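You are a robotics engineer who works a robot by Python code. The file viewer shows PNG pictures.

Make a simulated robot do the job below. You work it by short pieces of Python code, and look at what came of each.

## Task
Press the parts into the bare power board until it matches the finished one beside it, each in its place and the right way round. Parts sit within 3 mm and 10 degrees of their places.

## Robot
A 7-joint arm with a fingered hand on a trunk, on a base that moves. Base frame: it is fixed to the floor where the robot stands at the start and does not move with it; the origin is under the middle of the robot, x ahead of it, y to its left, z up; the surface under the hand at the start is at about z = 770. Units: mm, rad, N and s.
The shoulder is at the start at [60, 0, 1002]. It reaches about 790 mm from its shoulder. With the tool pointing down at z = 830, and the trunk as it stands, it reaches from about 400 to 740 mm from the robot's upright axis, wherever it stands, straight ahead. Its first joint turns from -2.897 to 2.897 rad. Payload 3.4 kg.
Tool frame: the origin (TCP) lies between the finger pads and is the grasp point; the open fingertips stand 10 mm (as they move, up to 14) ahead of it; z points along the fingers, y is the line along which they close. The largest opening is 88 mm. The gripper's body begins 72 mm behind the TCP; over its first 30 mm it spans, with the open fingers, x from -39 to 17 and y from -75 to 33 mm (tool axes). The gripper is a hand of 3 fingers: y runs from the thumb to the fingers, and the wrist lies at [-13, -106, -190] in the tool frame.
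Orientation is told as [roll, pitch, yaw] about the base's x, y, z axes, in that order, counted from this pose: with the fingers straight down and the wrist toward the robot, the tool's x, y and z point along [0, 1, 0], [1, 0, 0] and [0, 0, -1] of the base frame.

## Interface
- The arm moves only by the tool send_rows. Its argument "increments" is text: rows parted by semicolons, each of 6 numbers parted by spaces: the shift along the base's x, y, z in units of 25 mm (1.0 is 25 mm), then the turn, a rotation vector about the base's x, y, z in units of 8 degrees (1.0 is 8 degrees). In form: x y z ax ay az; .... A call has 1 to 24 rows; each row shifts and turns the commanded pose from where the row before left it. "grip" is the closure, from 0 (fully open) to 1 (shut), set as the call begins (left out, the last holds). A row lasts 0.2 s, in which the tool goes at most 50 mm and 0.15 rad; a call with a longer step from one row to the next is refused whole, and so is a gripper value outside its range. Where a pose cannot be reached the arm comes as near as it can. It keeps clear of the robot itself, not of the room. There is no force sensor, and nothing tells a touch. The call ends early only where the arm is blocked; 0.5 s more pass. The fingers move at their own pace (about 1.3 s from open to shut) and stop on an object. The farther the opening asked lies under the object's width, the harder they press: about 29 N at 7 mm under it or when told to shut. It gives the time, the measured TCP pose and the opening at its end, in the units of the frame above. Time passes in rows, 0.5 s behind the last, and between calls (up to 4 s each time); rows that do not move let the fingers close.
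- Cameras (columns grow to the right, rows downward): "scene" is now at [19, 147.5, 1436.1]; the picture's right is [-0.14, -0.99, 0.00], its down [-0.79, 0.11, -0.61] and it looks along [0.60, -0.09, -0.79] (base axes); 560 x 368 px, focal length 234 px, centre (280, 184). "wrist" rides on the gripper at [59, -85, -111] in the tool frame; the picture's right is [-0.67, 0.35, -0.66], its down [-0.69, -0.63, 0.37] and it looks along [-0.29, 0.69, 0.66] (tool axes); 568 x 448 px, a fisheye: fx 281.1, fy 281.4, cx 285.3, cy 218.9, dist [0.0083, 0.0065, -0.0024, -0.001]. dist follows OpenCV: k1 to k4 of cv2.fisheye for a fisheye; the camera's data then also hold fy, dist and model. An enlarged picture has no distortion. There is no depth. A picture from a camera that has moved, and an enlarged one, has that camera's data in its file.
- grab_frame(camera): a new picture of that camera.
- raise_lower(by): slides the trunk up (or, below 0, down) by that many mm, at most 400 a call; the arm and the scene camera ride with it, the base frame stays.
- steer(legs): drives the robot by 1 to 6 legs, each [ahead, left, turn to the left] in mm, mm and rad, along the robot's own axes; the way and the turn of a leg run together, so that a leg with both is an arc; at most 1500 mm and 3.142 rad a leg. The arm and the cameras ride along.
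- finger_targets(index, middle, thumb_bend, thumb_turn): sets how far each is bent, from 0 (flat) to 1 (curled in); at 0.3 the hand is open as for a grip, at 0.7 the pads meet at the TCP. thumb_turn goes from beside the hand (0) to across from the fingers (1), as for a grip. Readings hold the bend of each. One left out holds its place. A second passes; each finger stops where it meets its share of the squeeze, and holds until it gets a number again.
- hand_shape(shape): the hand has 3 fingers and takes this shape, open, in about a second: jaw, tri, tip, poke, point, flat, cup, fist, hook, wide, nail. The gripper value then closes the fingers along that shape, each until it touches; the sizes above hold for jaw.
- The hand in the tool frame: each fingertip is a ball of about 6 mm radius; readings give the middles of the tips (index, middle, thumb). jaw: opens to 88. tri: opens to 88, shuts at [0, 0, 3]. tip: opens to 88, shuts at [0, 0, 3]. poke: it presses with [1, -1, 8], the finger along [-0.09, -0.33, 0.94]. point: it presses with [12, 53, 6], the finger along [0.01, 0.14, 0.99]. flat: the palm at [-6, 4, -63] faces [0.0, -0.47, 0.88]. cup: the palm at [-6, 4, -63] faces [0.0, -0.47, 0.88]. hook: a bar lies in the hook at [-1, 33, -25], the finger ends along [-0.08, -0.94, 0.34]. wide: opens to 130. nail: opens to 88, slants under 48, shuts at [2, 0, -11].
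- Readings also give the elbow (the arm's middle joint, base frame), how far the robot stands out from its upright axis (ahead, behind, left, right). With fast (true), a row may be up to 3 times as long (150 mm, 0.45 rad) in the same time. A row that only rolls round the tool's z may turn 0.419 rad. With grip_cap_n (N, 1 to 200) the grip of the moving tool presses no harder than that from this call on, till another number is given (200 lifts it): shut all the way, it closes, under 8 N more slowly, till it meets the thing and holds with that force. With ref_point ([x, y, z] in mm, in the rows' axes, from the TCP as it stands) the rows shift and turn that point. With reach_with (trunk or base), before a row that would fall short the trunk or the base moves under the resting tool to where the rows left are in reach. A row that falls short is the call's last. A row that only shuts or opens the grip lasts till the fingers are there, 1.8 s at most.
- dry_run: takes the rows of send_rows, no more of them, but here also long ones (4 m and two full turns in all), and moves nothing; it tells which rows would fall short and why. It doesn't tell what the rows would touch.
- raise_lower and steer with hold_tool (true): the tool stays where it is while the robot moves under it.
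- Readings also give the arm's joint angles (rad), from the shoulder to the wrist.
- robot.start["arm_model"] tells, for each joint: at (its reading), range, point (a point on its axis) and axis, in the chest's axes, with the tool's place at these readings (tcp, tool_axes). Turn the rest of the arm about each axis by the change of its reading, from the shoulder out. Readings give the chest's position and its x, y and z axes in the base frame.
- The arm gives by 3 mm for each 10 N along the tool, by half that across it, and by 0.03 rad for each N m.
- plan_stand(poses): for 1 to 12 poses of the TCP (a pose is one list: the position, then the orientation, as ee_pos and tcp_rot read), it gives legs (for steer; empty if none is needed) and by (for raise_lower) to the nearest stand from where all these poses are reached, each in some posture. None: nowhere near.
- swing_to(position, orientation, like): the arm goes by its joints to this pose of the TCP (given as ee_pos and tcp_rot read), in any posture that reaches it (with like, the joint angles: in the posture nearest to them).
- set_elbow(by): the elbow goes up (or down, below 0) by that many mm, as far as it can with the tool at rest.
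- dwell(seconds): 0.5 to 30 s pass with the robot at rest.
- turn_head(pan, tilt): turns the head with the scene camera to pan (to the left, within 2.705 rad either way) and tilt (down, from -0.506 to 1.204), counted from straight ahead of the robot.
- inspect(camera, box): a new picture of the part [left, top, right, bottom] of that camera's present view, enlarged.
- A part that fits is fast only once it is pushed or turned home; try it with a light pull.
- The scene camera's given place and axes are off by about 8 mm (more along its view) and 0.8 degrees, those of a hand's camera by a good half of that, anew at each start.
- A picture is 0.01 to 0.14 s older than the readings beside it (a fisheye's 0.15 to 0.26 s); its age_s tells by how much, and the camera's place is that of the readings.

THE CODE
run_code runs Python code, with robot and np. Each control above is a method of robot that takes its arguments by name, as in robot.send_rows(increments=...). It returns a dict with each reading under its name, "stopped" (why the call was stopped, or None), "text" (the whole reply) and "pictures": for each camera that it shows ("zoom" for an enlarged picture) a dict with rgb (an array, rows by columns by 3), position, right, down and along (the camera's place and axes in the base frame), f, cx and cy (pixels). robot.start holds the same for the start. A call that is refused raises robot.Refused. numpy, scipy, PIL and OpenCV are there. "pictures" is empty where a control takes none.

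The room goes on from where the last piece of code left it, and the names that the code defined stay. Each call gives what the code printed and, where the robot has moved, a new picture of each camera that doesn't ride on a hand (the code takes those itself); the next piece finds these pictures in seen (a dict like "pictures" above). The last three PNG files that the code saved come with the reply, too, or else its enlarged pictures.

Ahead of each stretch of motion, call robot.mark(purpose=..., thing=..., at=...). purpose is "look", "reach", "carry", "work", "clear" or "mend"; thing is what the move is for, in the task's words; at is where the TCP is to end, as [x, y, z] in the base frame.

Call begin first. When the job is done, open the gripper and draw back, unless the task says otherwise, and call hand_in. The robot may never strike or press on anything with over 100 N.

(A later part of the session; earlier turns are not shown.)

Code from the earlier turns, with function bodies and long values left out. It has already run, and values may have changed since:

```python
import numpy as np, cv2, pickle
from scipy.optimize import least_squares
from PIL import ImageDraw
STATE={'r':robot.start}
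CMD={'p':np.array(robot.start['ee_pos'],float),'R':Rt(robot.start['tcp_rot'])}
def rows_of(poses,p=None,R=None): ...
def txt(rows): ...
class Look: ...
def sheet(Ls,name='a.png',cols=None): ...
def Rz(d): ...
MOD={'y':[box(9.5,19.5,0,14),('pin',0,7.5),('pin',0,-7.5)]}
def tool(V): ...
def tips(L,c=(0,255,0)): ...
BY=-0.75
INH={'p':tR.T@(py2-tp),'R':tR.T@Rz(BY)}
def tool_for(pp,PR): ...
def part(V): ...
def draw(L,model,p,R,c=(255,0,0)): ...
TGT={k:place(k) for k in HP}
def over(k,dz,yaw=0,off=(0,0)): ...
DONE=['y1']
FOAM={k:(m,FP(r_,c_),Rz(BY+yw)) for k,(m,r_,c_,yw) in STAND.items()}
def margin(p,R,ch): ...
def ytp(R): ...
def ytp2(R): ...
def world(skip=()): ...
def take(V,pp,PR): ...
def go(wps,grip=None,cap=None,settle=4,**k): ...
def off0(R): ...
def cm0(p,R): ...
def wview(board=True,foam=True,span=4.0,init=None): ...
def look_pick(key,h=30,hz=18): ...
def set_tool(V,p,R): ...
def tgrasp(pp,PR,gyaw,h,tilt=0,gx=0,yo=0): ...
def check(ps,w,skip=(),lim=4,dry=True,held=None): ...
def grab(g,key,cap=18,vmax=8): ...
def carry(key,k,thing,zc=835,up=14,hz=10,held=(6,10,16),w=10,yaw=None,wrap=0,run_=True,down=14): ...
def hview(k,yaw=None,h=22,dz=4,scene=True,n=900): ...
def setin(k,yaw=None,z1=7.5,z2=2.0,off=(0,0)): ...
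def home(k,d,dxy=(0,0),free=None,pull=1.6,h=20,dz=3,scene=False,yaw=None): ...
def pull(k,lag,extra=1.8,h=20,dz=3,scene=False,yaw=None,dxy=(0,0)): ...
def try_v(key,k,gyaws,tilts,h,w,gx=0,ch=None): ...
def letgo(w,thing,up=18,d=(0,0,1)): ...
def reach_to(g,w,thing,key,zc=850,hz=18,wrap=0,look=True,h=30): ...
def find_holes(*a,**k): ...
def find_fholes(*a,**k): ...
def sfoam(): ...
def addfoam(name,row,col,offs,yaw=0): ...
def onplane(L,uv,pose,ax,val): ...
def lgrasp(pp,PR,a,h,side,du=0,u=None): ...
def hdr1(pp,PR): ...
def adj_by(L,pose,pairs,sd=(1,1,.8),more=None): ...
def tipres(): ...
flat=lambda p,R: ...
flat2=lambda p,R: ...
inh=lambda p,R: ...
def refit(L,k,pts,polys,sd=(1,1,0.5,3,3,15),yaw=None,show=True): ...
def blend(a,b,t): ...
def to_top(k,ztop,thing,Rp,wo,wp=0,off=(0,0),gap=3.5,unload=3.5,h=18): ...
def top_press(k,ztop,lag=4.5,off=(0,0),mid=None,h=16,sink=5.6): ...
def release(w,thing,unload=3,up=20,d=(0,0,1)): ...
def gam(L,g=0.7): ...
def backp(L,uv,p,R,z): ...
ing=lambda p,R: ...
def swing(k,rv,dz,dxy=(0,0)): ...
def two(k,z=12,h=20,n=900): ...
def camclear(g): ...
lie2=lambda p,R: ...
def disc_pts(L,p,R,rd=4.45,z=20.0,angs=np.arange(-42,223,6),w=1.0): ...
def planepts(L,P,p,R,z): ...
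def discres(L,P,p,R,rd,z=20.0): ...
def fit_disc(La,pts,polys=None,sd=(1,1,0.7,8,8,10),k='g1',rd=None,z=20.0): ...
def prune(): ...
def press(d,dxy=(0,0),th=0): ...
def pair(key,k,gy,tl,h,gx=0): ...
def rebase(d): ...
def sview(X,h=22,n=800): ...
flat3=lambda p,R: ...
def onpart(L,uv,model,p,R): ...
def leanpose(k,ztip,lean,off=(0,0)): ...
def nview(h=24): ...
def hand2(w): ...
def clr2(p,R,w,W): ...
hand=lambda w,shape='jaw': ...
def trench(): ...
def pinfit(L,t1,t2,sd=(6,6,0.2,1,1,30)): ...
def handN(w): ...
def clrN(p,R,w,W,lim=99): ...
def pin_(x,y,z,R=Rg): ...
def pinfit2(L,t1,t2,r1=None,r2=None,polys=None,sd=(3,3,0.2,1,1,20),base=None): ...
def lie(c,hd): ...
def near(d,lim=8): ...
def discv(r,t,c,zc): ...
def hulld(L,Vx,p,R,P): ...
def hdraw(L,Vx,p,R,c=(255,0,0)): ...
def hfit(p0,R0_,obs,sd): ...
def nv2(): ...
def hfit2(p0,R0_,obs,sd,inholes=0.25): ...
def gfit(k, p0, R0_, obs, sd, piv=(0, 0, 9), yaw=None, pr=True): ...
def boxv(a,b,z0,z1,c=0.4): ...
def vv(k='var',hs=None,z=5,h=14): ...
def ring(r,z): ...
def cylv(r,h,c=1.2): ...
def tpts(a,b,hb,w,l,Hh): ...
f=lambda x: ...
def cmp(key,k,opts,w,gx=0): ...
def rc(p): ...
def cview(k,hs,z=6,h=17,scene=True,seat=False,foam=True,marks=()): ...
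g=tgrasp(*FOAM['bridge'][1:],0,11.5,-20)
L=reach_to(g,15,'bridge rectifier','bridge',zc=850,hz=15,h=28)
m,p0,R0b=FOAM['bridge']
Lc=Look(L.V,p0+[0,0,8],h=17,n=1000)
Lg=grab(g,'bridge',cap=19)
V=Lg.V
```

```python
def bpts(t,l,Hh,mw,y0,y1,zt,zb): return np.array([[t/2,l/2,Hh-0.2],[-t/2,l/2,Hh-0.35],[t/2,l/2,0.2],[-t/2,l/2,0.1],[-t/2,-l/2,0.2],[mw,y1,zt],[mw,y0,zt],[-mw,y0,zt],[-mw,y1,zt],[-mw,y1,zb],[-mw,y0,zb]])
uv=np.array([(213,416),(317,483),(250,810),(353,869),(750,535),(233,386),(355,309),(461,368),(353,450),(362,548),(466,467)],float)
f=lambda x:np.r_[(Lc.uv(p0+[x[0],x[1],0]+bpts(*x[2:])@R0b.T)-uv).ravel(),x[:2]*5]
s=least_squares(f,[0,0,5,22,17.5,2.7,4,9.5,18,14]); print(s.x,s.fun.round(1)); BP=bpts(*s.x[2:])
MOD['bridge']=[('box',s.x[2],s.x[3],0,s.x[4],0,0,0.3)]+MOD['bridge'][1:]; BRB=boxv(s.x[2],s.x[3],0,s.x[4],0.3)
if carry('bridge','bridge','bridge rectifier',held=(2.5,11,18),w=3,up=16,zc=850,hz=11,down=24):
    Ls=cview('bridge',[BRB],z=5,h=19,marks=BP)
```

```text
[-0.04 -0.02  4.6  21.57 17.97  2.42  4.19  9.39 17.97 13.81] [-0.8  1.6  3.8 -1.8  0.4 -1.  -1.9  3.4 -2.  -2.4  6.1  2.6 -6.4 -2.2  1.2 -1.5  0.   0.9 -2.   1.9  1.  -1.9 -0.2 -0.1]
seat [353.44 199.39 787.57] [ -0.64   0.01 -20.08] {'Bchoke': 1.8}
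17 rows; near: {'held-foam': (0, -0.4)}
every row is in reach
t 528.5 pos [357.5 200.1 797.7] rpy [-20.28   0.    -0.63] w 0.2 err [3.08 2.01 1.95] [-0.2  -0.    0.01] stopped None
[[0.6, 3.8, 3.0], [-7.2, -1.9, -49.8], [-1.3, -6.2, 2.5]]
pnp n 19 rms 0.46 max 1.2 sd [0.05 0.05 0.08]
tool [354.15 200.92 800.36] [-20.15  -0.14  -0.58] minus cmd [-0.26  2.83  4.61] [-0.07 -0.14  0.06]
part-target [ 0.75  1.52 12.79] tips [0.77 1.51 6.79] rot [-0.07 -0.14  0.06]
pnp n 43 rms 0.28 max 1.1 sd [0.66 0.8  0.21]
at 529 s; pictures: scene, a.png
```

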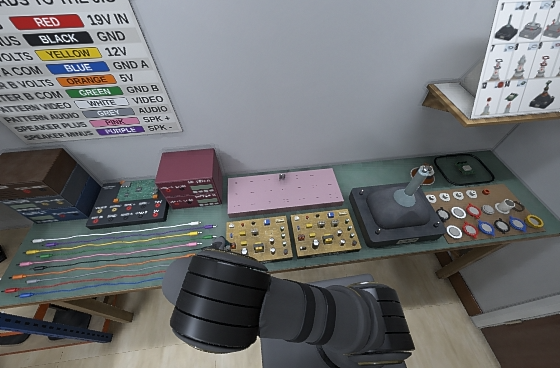

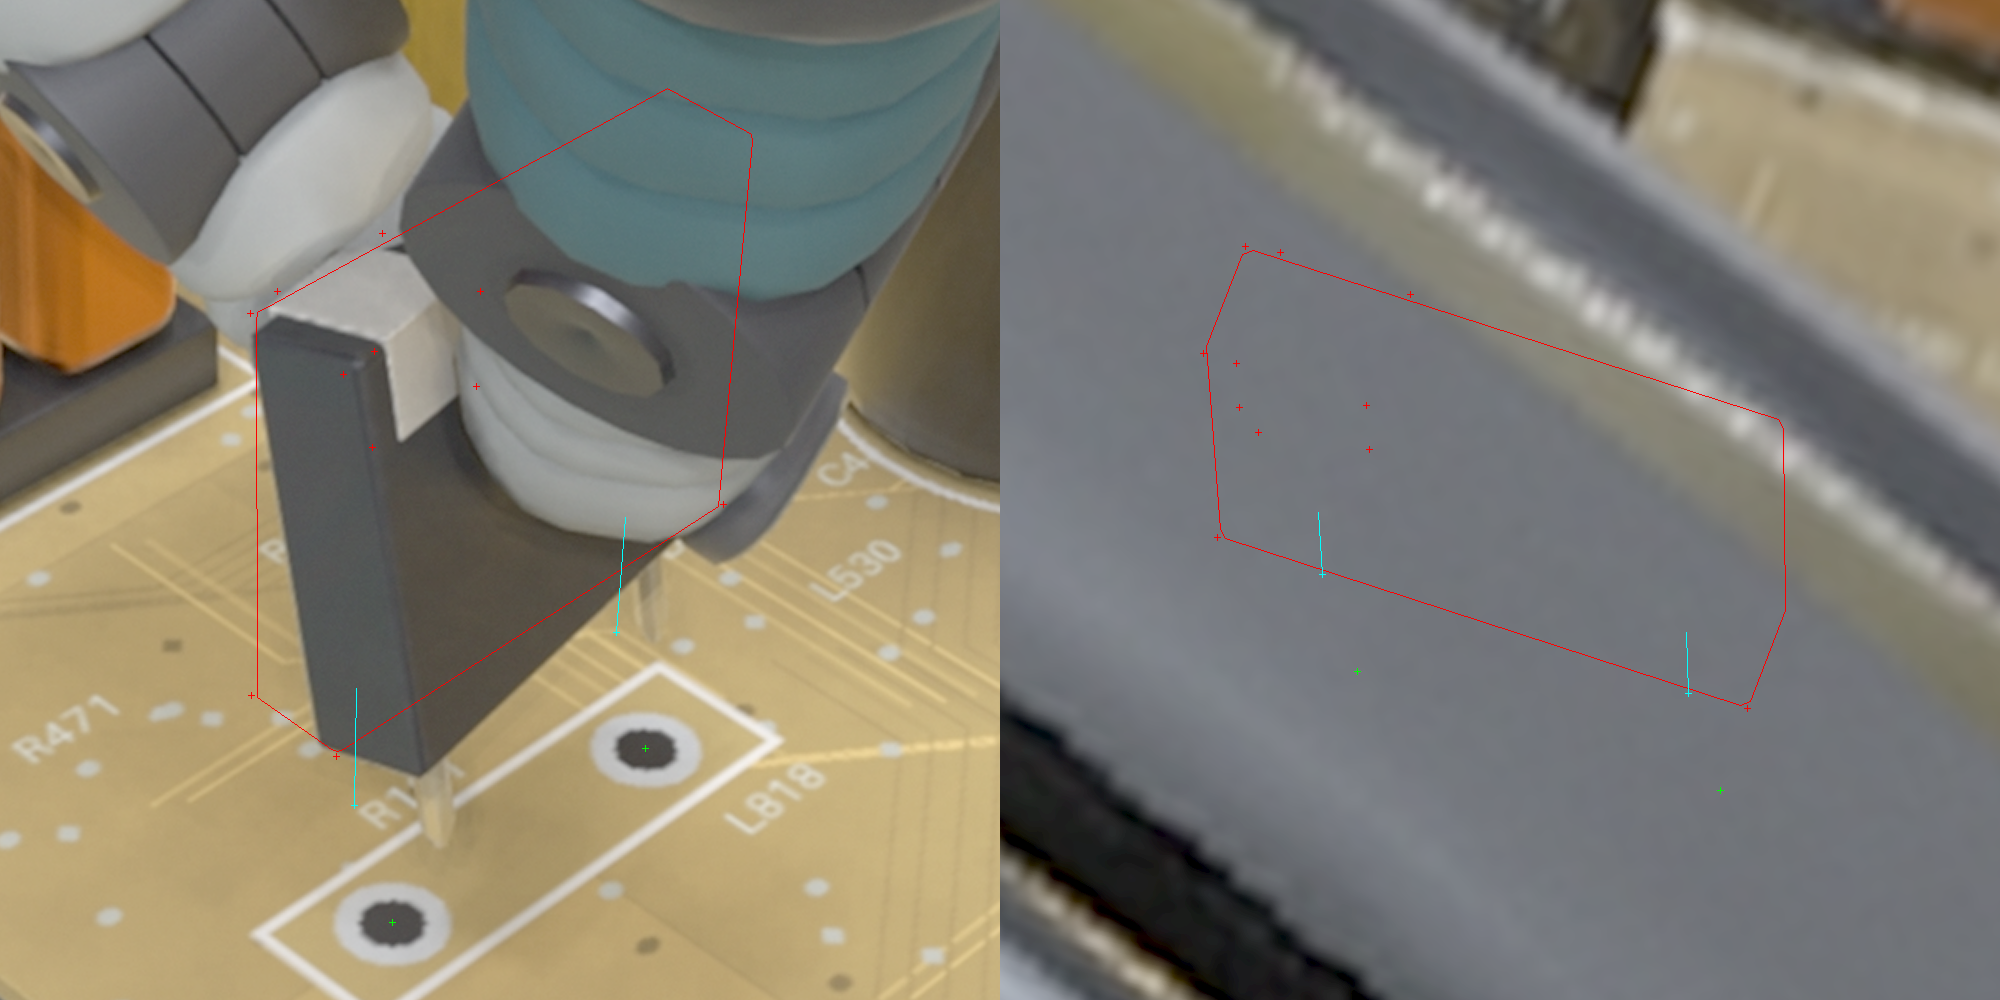

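```python
Lb=Ls[0]; V=Lb.V; pp,PR=part(V); tp,tR=tool(V); pb=pp+tR@[-0.6,-0.4,0.4]
obs=[(Lb,3,[(BP[0],(253,333)),(BP[1],(358,363)),(BP[2],(321,746)),(BP[3],(420,777)),(BP[5],(269,311)),(BP[8],(388,340)),(BP[9],(399,442)),((0,7.5,-6),(441,849)),((0,-7.5,-6),(653,643))],[],[(BP[3],BP[4],[(540,662),(670,543)])])]
q=gfit('bridge',pb,PR,obs,(0.4,0.6,0.6,12,12,12),piv=(0,0,13.3)); take(V,*q)
gs=tool_for(TGT['bridge'],Rz(BY)); print(ytp2(gs[1]),near(clr2(*gs,0,world()),12),near(clr2(*gs,9,world()),12),margin(*gs,STATE['r']['chest position'])[:2])
print('pinch in part',[INH['R'].T@(V.tips[i]-INH['p']) for i in (0,2)])
print(robot.dry_run(increments=txt(rows_of([over('bridge',7.8),over('bridge',-5)])))['text'][:40])
```

```text
[-0.4  0.3  0.4  0.7 -0.5 -0.3  0.3  1.   1.1 -0.5 -1.1 -0.8  0.2 -0.2 -0.1 -0.9 -0.3 -0.2  1.2  0.3  2.   1.6  0.7 -0.   0.9  0.8] sd [0.25 0.26 0.29 0.23 0.3  0.42]
x [ 0.79  0.98  0.44 -0.49 10.36  9.69] base [-1.23  1.49 13.27] tips [-2.28  1.34  7.36] rot [-0.54 10.21  9.75]
in hand [ 4.58 -2.69 14.42]
[-10.5  -10.24 -18.62] {'board': 5.0, 'Bchoke': 7.4} {'board': 4.2, 'Bchoke': 5.3} (np.float64(0.00033760332288011545), np.float64(0.6550909769519424))
pinch in part [array([ 4.16, -0.84, 13.05]), array([-6.01, -0.76, 12.34])]
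every row is in reach
fingertips at the
at 529 s; pictures: scene
```

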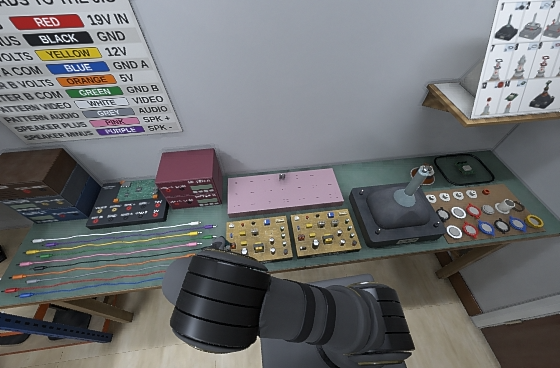

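```python
r=go([over('bridge',8.0)],vmax=3,wmax=0.06); print(r['fingertips'])
Ls=cview('bridge',[BRB],z=5,h=19,marks=BP,scene=False)
```

```text
t 531.5 pos [355.1 198.1 793.3] rpy [-18.74 -10.2  -10.54] w 0.2 err [2.11 1.87 2.57] [-0.17 -0.08 -0.  ] stopped None
[[0.6, 3.8, 3.0], [-7.2, -1.9, -49.8], [0.2, -6.2, 1.6]]
pnp n 17 rms 0.27 max 0.8 sd [0.07 0.09 0.15]
tool [352.   199.42 794.79] [-18.61 -10.37 -10.1 ] minus cmd [-0.99  3.19  4.06] [-0.09 -0.27  0.46]
part-target [-0.69  0.35  7.46] tips [-0.68  0.35  1.46] rot [-0.02 -0.13  0.4 ]
at 531 s; pictures: scene, a.png
```

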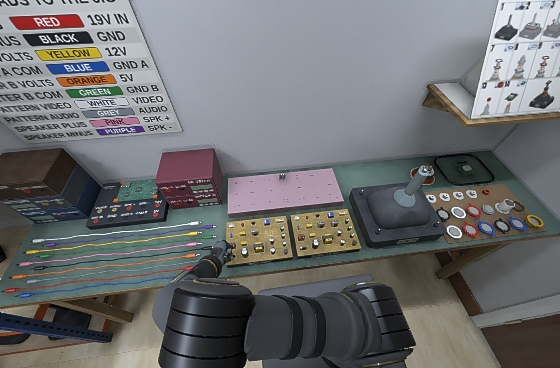

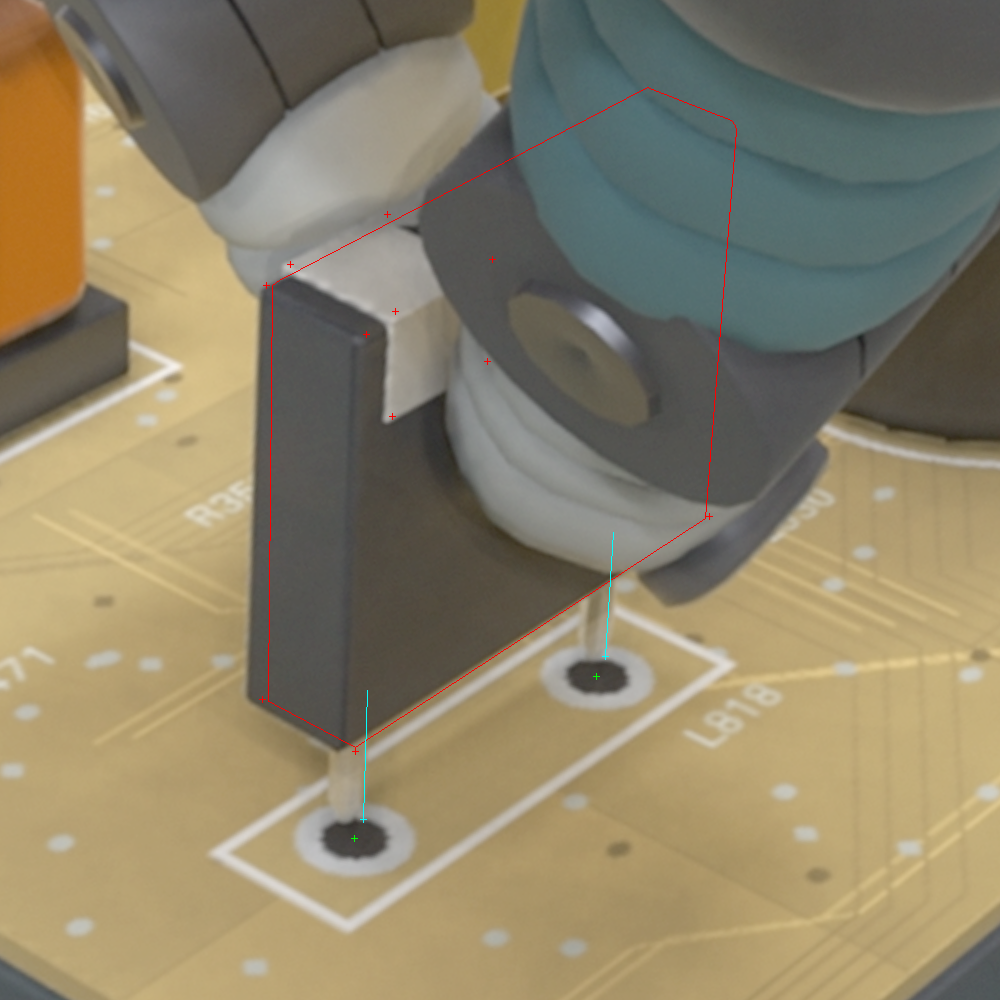

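```python
Lb=Ls[0]; V=Lb.V; pp,PR=part(V)
obs=[(Lb,3,[(BP[0],(261,289)),(BP[1],(358,341)),(BP[2],(247,696)),(BP[3],(339,749)),(BP[5],(283,266)),(BP[8],(388,319)),(BP[9],(385,423)),((0,7.5,-6),(345,824)),((0,-7.5,-6),(595,662))],[],[(BP[3],BP[4],[(480,660),(600,583)])])]
q=gfit('bridge',pp,PR,obs,(0.4,0.4,0.4,4,4,4),piv=(0,0,13.3)); take(V,*q)
robot.mark(purpose='work',thing='bridge rectifier',at=list(tool_for(TGT['bridge'],Rz(BY))[0]))
setin('bridge',z1=6.7,z2=2.8)
Ls=cview('bridge',[BRB],z=8,h=19,scene=False,seat=True)
```

```text
[-0.4 -0.5  0.  -0.3  0.   0.7 -0.1  1.2  0.6  0.5  0.1 -0.3 -0.7 -0.6  0.3 -1.7 -0.8 -0.9  0.8  1.1  0.3  0.5 -0.5  0.1 -0.3 -0.2] sd [0.21 0.24 0.2  0.22 0.28 0.43]
x [ 0.14  0.19 -0.19  0.22 -1.31 -0.88] base [-0.25  0.59  7.27] tips [-0.1   0.61  1.28] rot [ 0.2  -1.44 -0.48]
in hand [ 4.96 -2.34 14.55]
t 533.7 pos [355.1 196.3 789.8] rpy [-18.96  -8.71 -10.14] w 1.0 err [1.47 0.61 3.54] [ 0.06 -0.02 -0.13] stopped None
[[0.6, 3.8, 3.0], [-7.2, -1.9, -49.8], [6.0, -6.4, 1.7]]
pnp n 17 rms 0.41 max 1.1 sd [0.07 0.07 0.11]
tool [352.54 198.24 792.41] [-18.84  -8.95 -10.02] minus cmd [-1.09  2.55  6.14] [ 0.14 -0.28  0.02]
part-target [-0.1  -0.58  4.88] tips [-0.1  -0.56 -1.12] rot [ 0.23 -0.01 -0.44]
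at 534 s; pictures: scene, a.png
```

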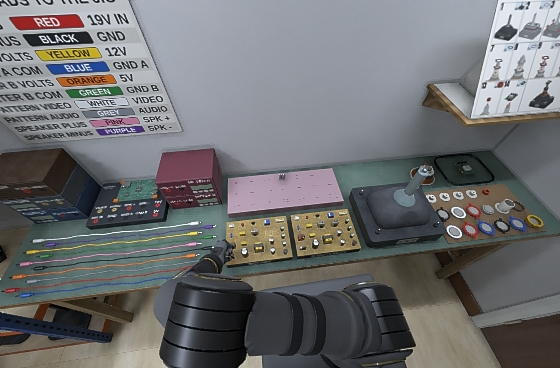

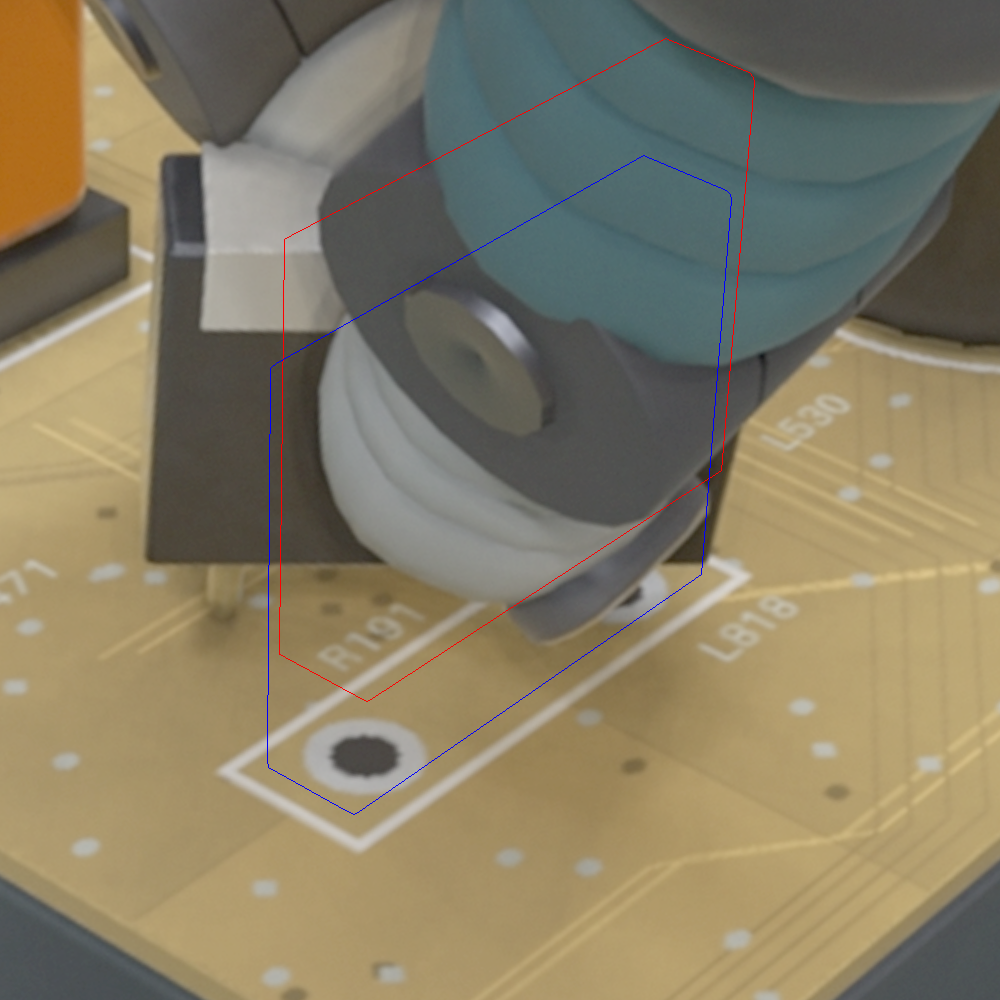

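```python
Lb=Ls[0]; V=Lb.V; pp,PR=part(V); print(STATE['r']['bend'],V.tips)
R1=Rz(-45)@PR; p1=pp+[3,3,1.1]
obs=[(Lb,3,[(BP[0],(163,157)),(BP[1],(167,255)),(BP[3],(147,560)),(BP[4],(708,563)),(BP[5],(203,143)),(BP[8],(206,251)),(BP[9],(201,330)),((0,7.5,-6),(222,616))],[],[])]
q=gfit('bridge',p1,R1,obs,(4,4,0.7,15,15,30),piv=(0,0,-6))
for s_ in (1,-1): print(q[0]+q[1]@[0,7.5*s_,-6]-TGT['bridge'])
tp,tR=tool(V); print('tips in part',[q[1].T@(tp+tR@V.tips[i]-q[0]) for i in (0,2)])
La=Look(V,TGT['bridge']+[2,-2,6],h=19,n=1000); La.im=gam(La,0.5); La.d=ImageDraw.Draw(La.im); hdraw(La,BRB,*q); draw(La,MOD['bridge'][1:],*q,(255,0,0)); tips(La)
LS=sview(TGT['bridge']+[0,0,8],28,1000); LS.im=gam(LS,0.6); LS.d=ImageDraw.Draw(LS.im); hdraw(LS,BRB,*q); sheet([La,LS])
```

```text
[0.7, 1.0, 0.69, 0.99] [[  0.6   3.8   3. ]
 [ -7.2  -1.9 -49.8]
 [  6.   -6.4   1.7]]
[-0.1 -1.1 -0.3 -0.4 -0.1  1.5 -0.2  0.2 -0.2  1.5  0.4 -0.3  0.1 -0.1  0.3 -1.2  0.4 -0.8  0.3 -0.8 -0.9  0. ] sd [0.37 0.45 0.42 0.3  0.37 0.5 ]
x [  1.77  -3.1    0.2  -11.26 -13.89   0.98] base [3.23 0.47 5.89] tips [ 4.69 -0.66  0.18] rot [ -4.94 -17.68 -44.05]
[9.97 4.66 0.48]
[-0.6  -5.98 -0.11]
tips in part [array([ 5.63, -0.57, 10.97]), array([-5.82, -1.82, 12.49])]
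pnp n 43 rms 0.26 max 1.1 sd [0.65 0.8  0.21]
at 534 s; pictures: a.png
```

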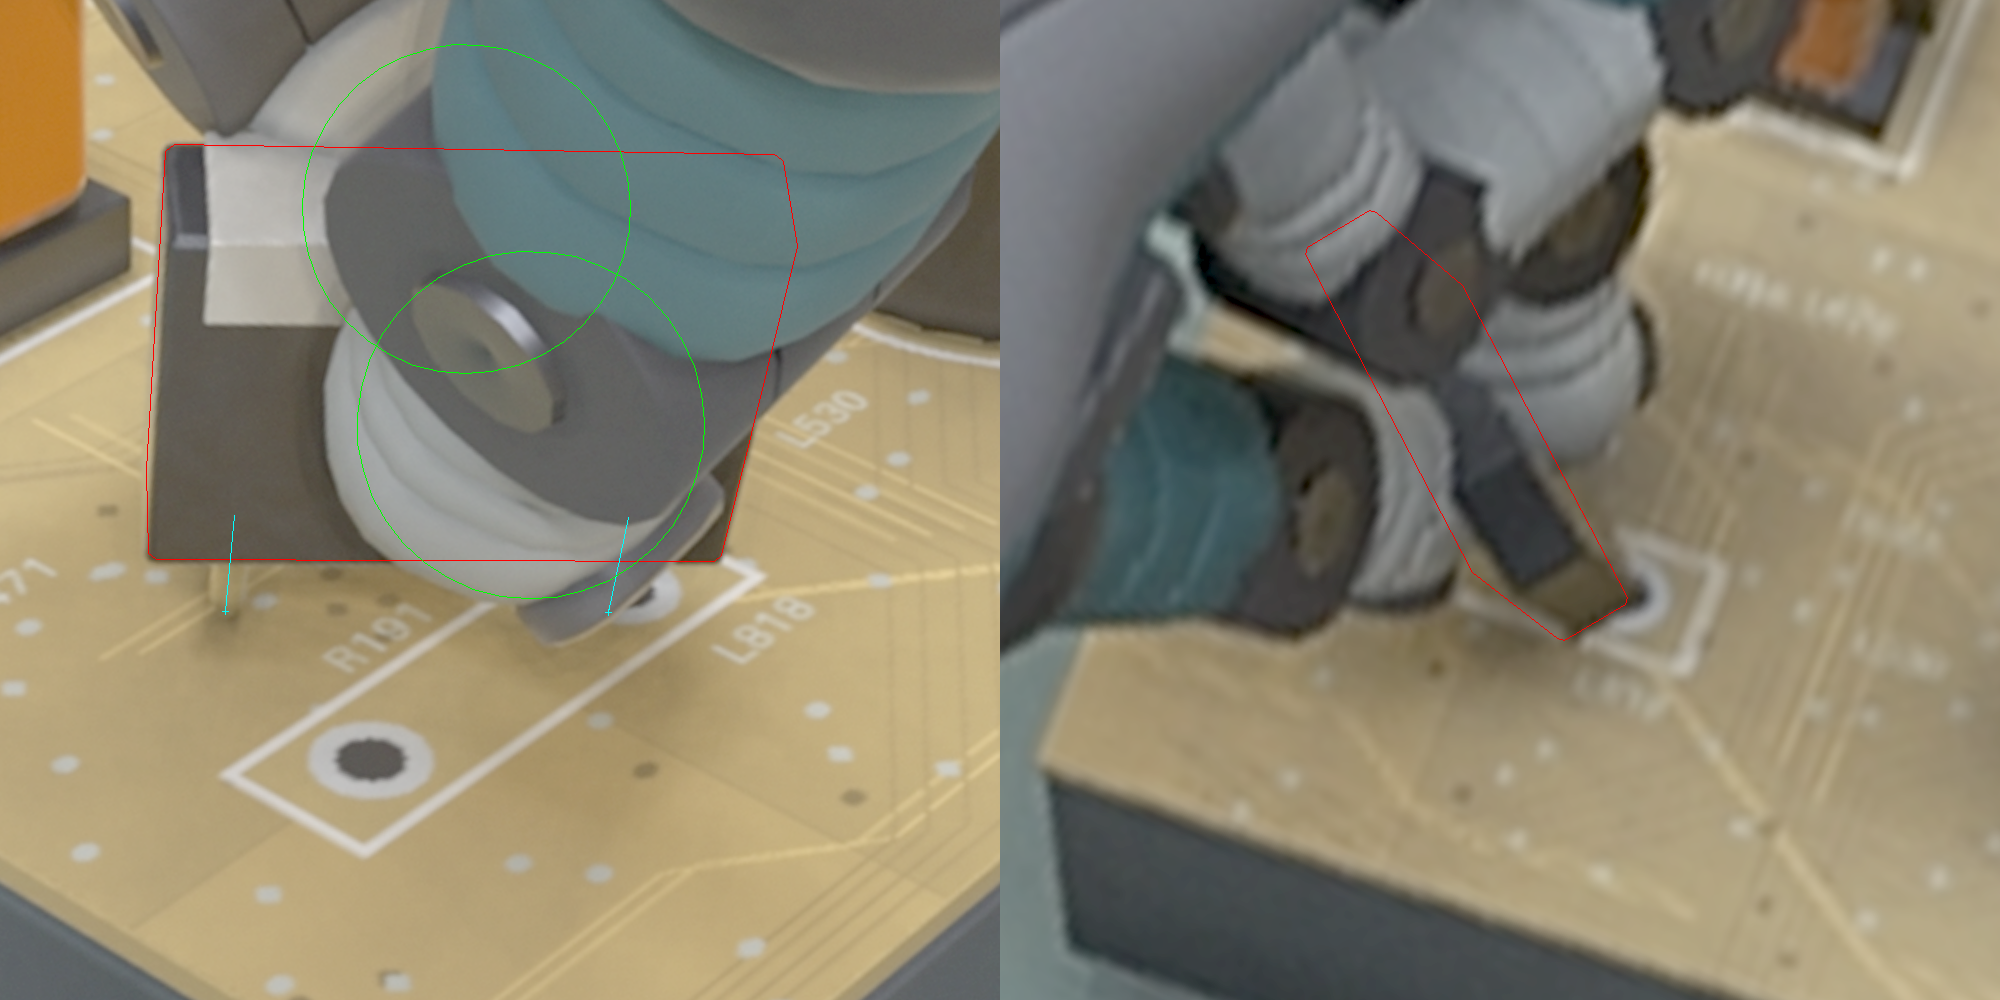

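```python
take(V,*q)
robot.mark(purpose='mend',thing='bridge rectifier: lift it clear and straighten it',at=list(tool(V)[0]+[0,0,3]))
r=go([(CMD['p']+[0,0,5.8],CMD['R'])],vmax=2.5,cap=10,settle=5); print(r['fingertips'],r['bend'])
Ls=cview('bridge',[BRB],z=5,h=21,marks=BP)
```

```text
in hand [ 6.32  0.87 13.54]
t 535.6 pos [355.3 195.9 793.5] rpy [-18.91  -8.71 -10.14] w 0.3 err [1.67 0.21 1.44] [ 0.11 -0.03 -0.12] stopped None
[[0.6, 3.8, 3.0], [-7.2, -1.9, -49.8], [-3.3, -6.9, 2.4]] [0.7, 1.0, 0.69, 1.0]
pnp n 15 rms 0.23 max 0.5 sd [0.08 0.1  0.16]
tool [352.94 198.39 795.58] [-18.85  -8.82 -10.01] minus cmd [-0.69  2.7   3.51] [ 0.15 -0.14  0.02]
part-target [3.59 0.63 9.06] tips [ 5.04 -0.5   3.34] rot [ -4.98 -17.55 -44.03]
pnp n 43 rms 0.28 max 1.1 sd [0.66 0.8  0.21]
at 536 s; pictures: scene, a.png
```

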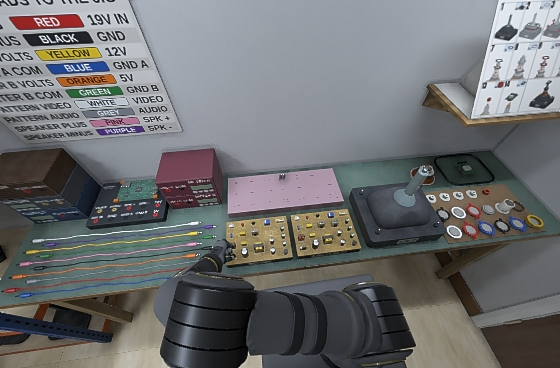

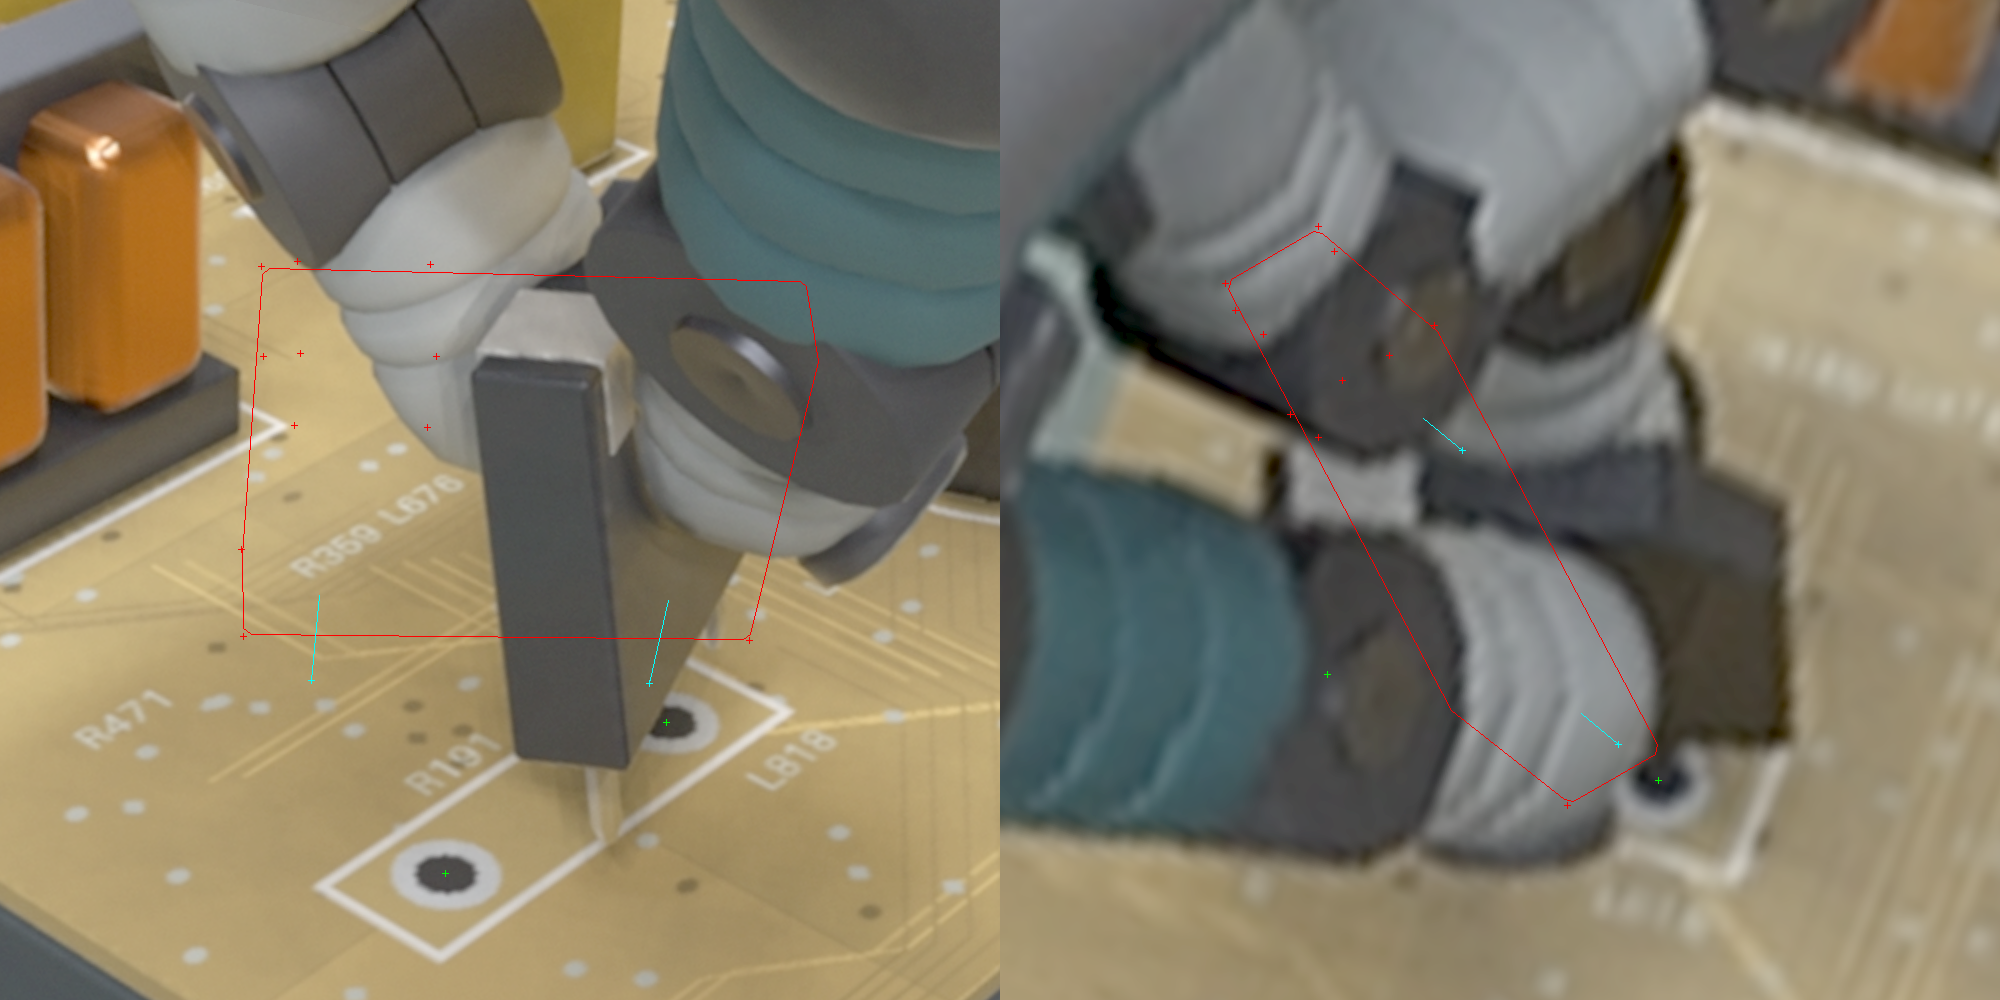

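```python
Lb,La=Ls; V=Lb.V
R1=Rz(BY+20); p1=TGT['bridge']+[-1,-3,8.5]
obs=[(Lb,3,[(BP[0],(473,374)),(BP[1],(592,380)),(BP[2],(515,755)),(BP[3],(628,769)),(BP[5],(481,350)),(BP[8],(606,359)),(BP[9],(613,456)),(BP[6],(518,291)),((0,7.5,-6),(612,843)),((0,-7.5,-6),(712,648))],[],[]),
     (La,8,[(BP[5],(288,452)),(BP[6],(422,458)),(BP[7],(418,525)),(BP[4],(788,742))],[],[])]
q=gfit('bridge',p1,R1,obs,(4,4,2,15,15,30),piv=(0,0,12))
tp,tR=tool(V); print('tips in part',[q[1].T@(tp+tR@V.tips[i]-q[0]) for i in (0,2)])
take(V,*q); gs=tool_for(TGT['bridge'],Rz(BY)); print(ytp2(gs[1]),near(clr2(*gs,0,world()),12),near(clr2(*gs,9,world()),12),margin(*gs,STATE['r']['chest position'])[:2])
for X in (Lb,La): hdraw(X,BRB,*q,c=(255,255,0))
sheet([Lb,La])
```

```text
[ 0.  -0.5 -0.9  1.3  1.5  0.6  0.3  0.5  0.1  0.1 -1.2 -0.3 -0.3 -0.5  2.  -0.8 -0.2 -0.6 -1.   0.2  0.4 -0.6 -0.7 -2.1  0.3  1.9 -0.1  0.2  0.1  0.3  0.1 -0.2  0.5  0.1] sd [0.12 0.14 0.12 0.24 0.27 0.43]
x [ 0.31  1.08  0.27 -3.05  7.93  2.18] base [-2.33 -2.59  8.9 ] tips [-3.15 -2.92  2.97] rot [-1.64  8.39 22.14]
tips in part [array([ 4.68, -1.47, 13.12]), array([-6.31,  1.21, 11.65])]
in hand [ 2.13 -4.37 14.28]
[-33.2  -15.98 -14.16] {'board': 4.0, 'Bchoke': 9.0} {'board': 2.8, 'Bchoke': 7.6} (np.float64(0.0006148968767621909), np.float64(0.771358413717163))
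at 536 s; pictures: a.png
```

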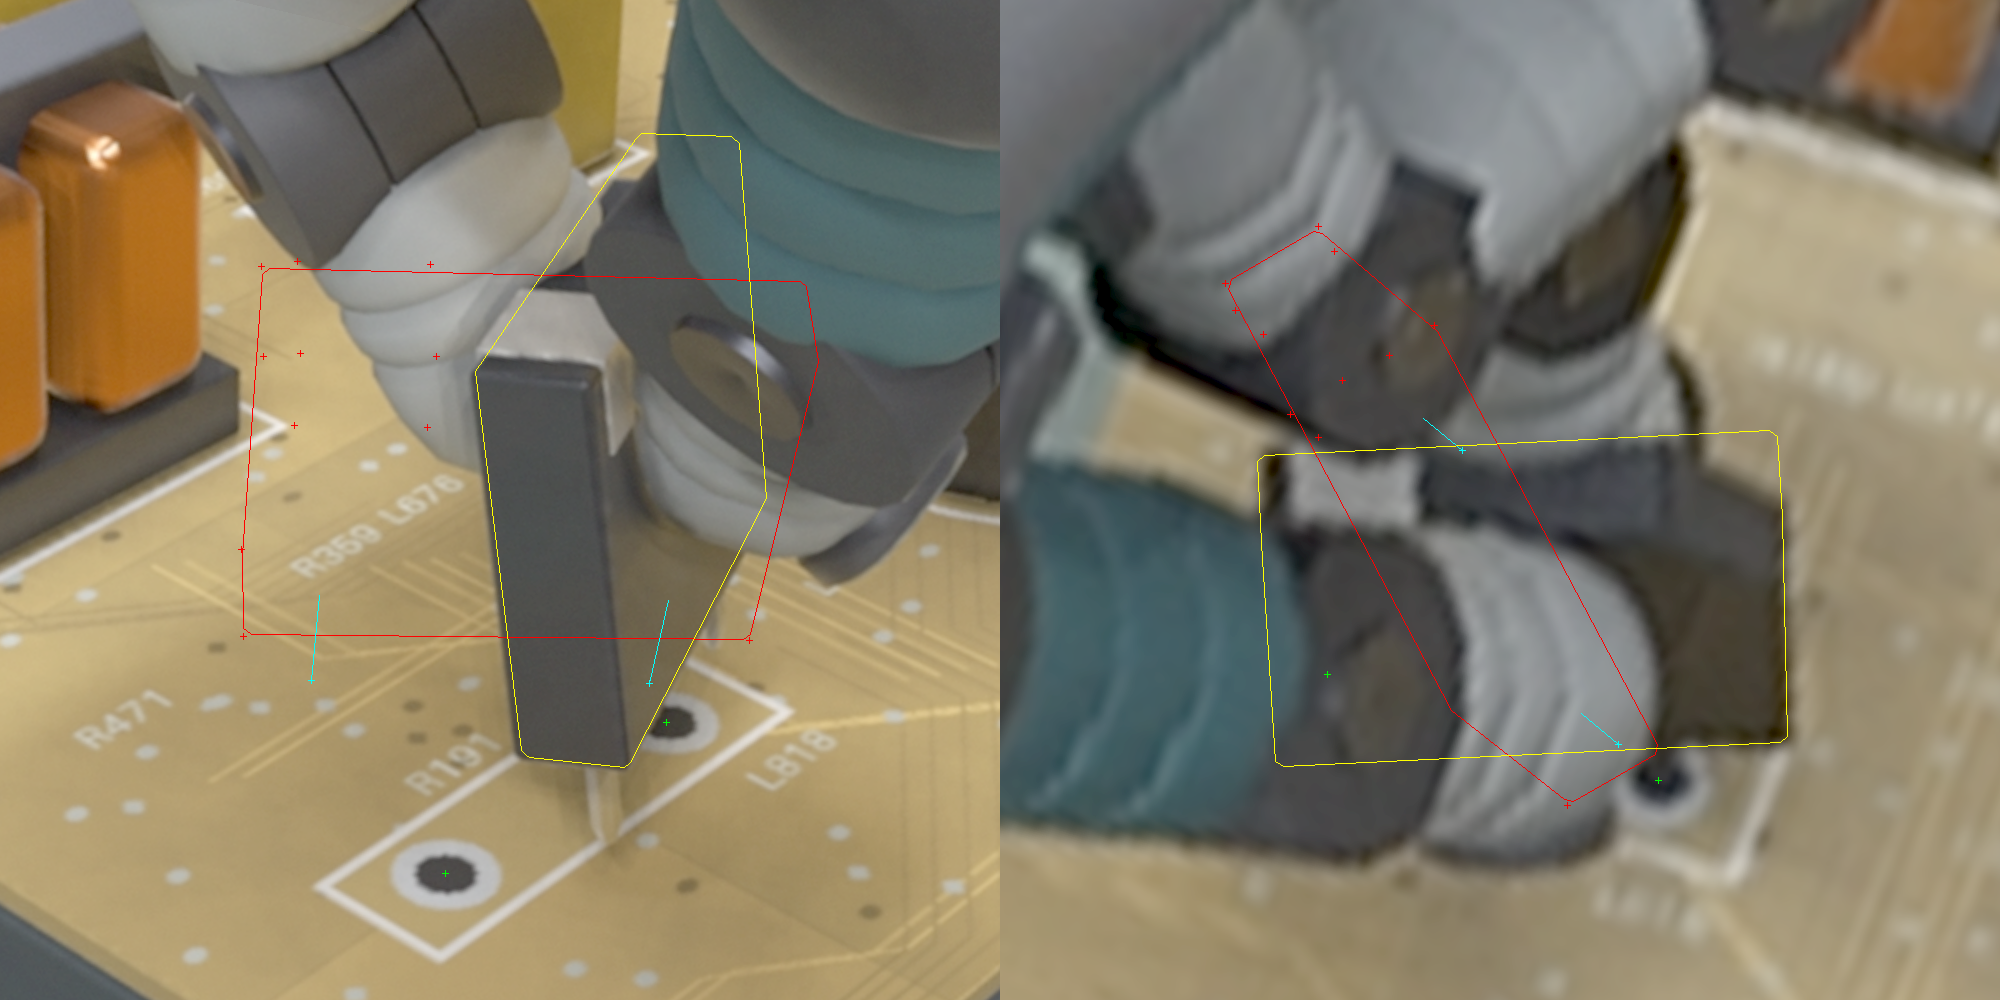

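```python
for i in range(2):
    r=robot.dwell(seconds=0.5); STATE['r']=r; print(r['clock'],r['fingertips'],r['bend'],r['gripper_width'])
Ls=cview('bridge',[BRB],z=5,h=21,marks=BP,scene=False)
```

```text
536.1 [[0.6, 3.8, 3.0], [-7.2, -1.9, -49.8], [-1.6, -7.4, 2.1]] [0.7, 1.0, 0.69, 1.0] 0.4
536.6 [[0.6, 3.8, 3.0], [-7.2, -1.9, -49.8], [-1.0, -6.7, 1.8]] [0.7, 1.0, 0.69, 1.0] 1.0
pnp n 17 rms 0.45 max 2.3 sd [0.08 0.09 0.15]
tool [353.02 198.31 795.46] [-18.84  -8.83 -10.01] minus cmd [-0.61  2.62  3.4 ] [ 0.15 -0.16  0.03]
part-target [-2.25 -2.67  8.78] tips [-3.07 -3.    2.85] rot [-1.64  8.38 22.15]
at 537 s; pictures: scene, a.png
```

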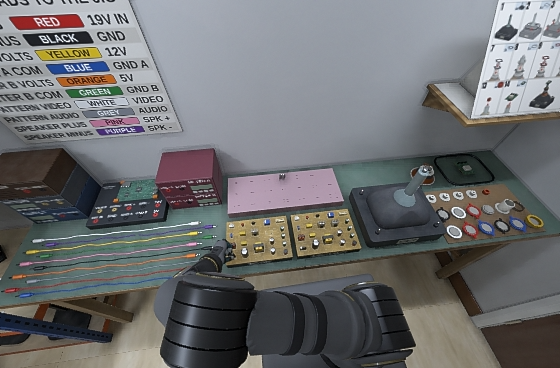

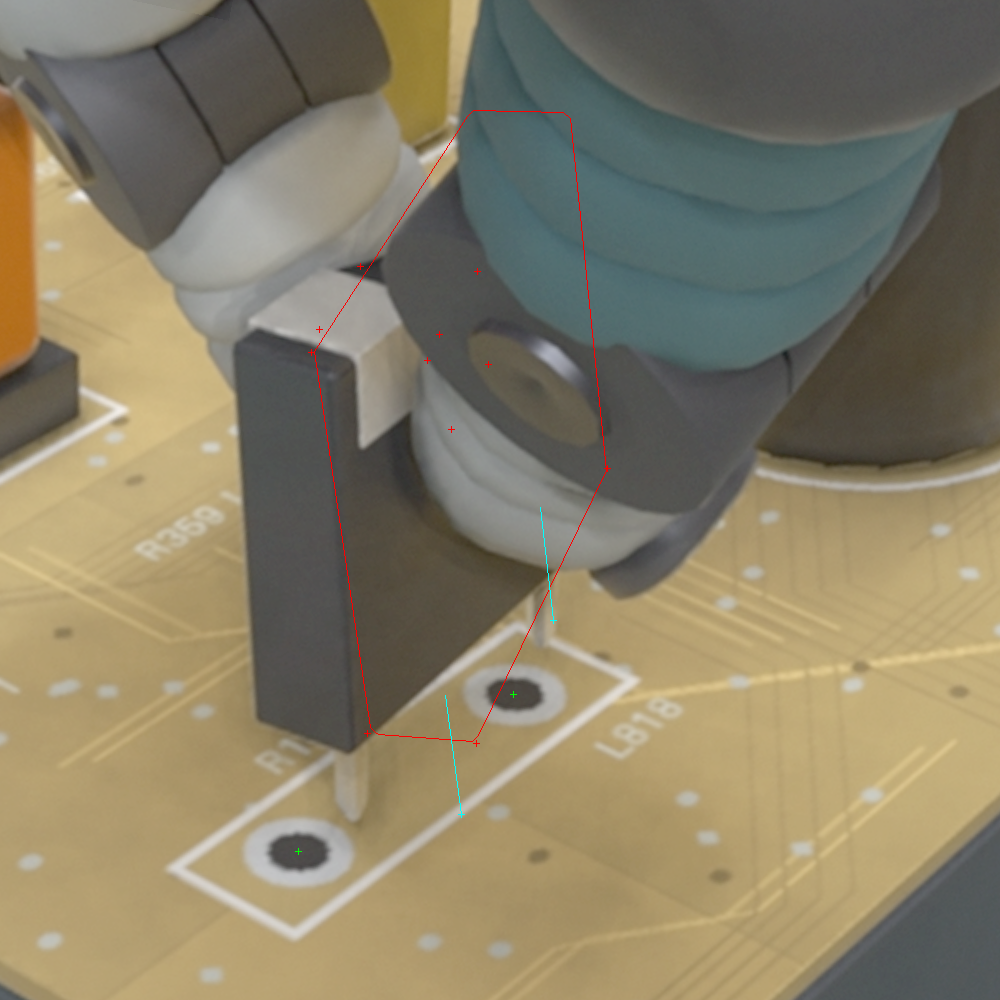

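```python
ims=[]
for i in range(2):
    r=robot.dwell(seconds=1.0); STATE['r']=r; print(r['clock'],r['fingertips'],r['bend'],r['gripper_width'])
    V=wview(span=6); X=Look(V,TGT['bridge']+[0,0,13],h=20,n=1000); X.im=gam(X,0.58); ims.append(X)
sheet(ims)
```

```text
537.6 [[1.1, 4.2, 3.2], [-7.2, -1.9, -49.8], [0.6, -7.3, 2.0]] [0.7, 1.0, 0.69, 1.0] 1.2
pnp n 16 rms 0.20 max 0.5 sd [0.08 0.09 0.15]
tool [353.01 198.34 795.46] [-18.84  -8.83 -10.01] minus cmd [-0.63  2.65  3.4 ] [ 0.15 -0.16  0.03]
538.6 [[1.1, 4.2, 3.2], [-7.2, -1.9, -49.8], [0.6, -7.3, 2.0]] [0.7, 1.0, 0.69, 1.0] 1.2
pnp n 16 rms 0.23 max 0.5 sd [0.08 0.09 0.15]
tool [353.01 198.34 795.46] [-18.85  -8.83 -10.01] minus cmd [-0.63  2.65  3.39] [ 0.15 -0.15  0.03]
at 539 s; pictures: scene, a.png
```

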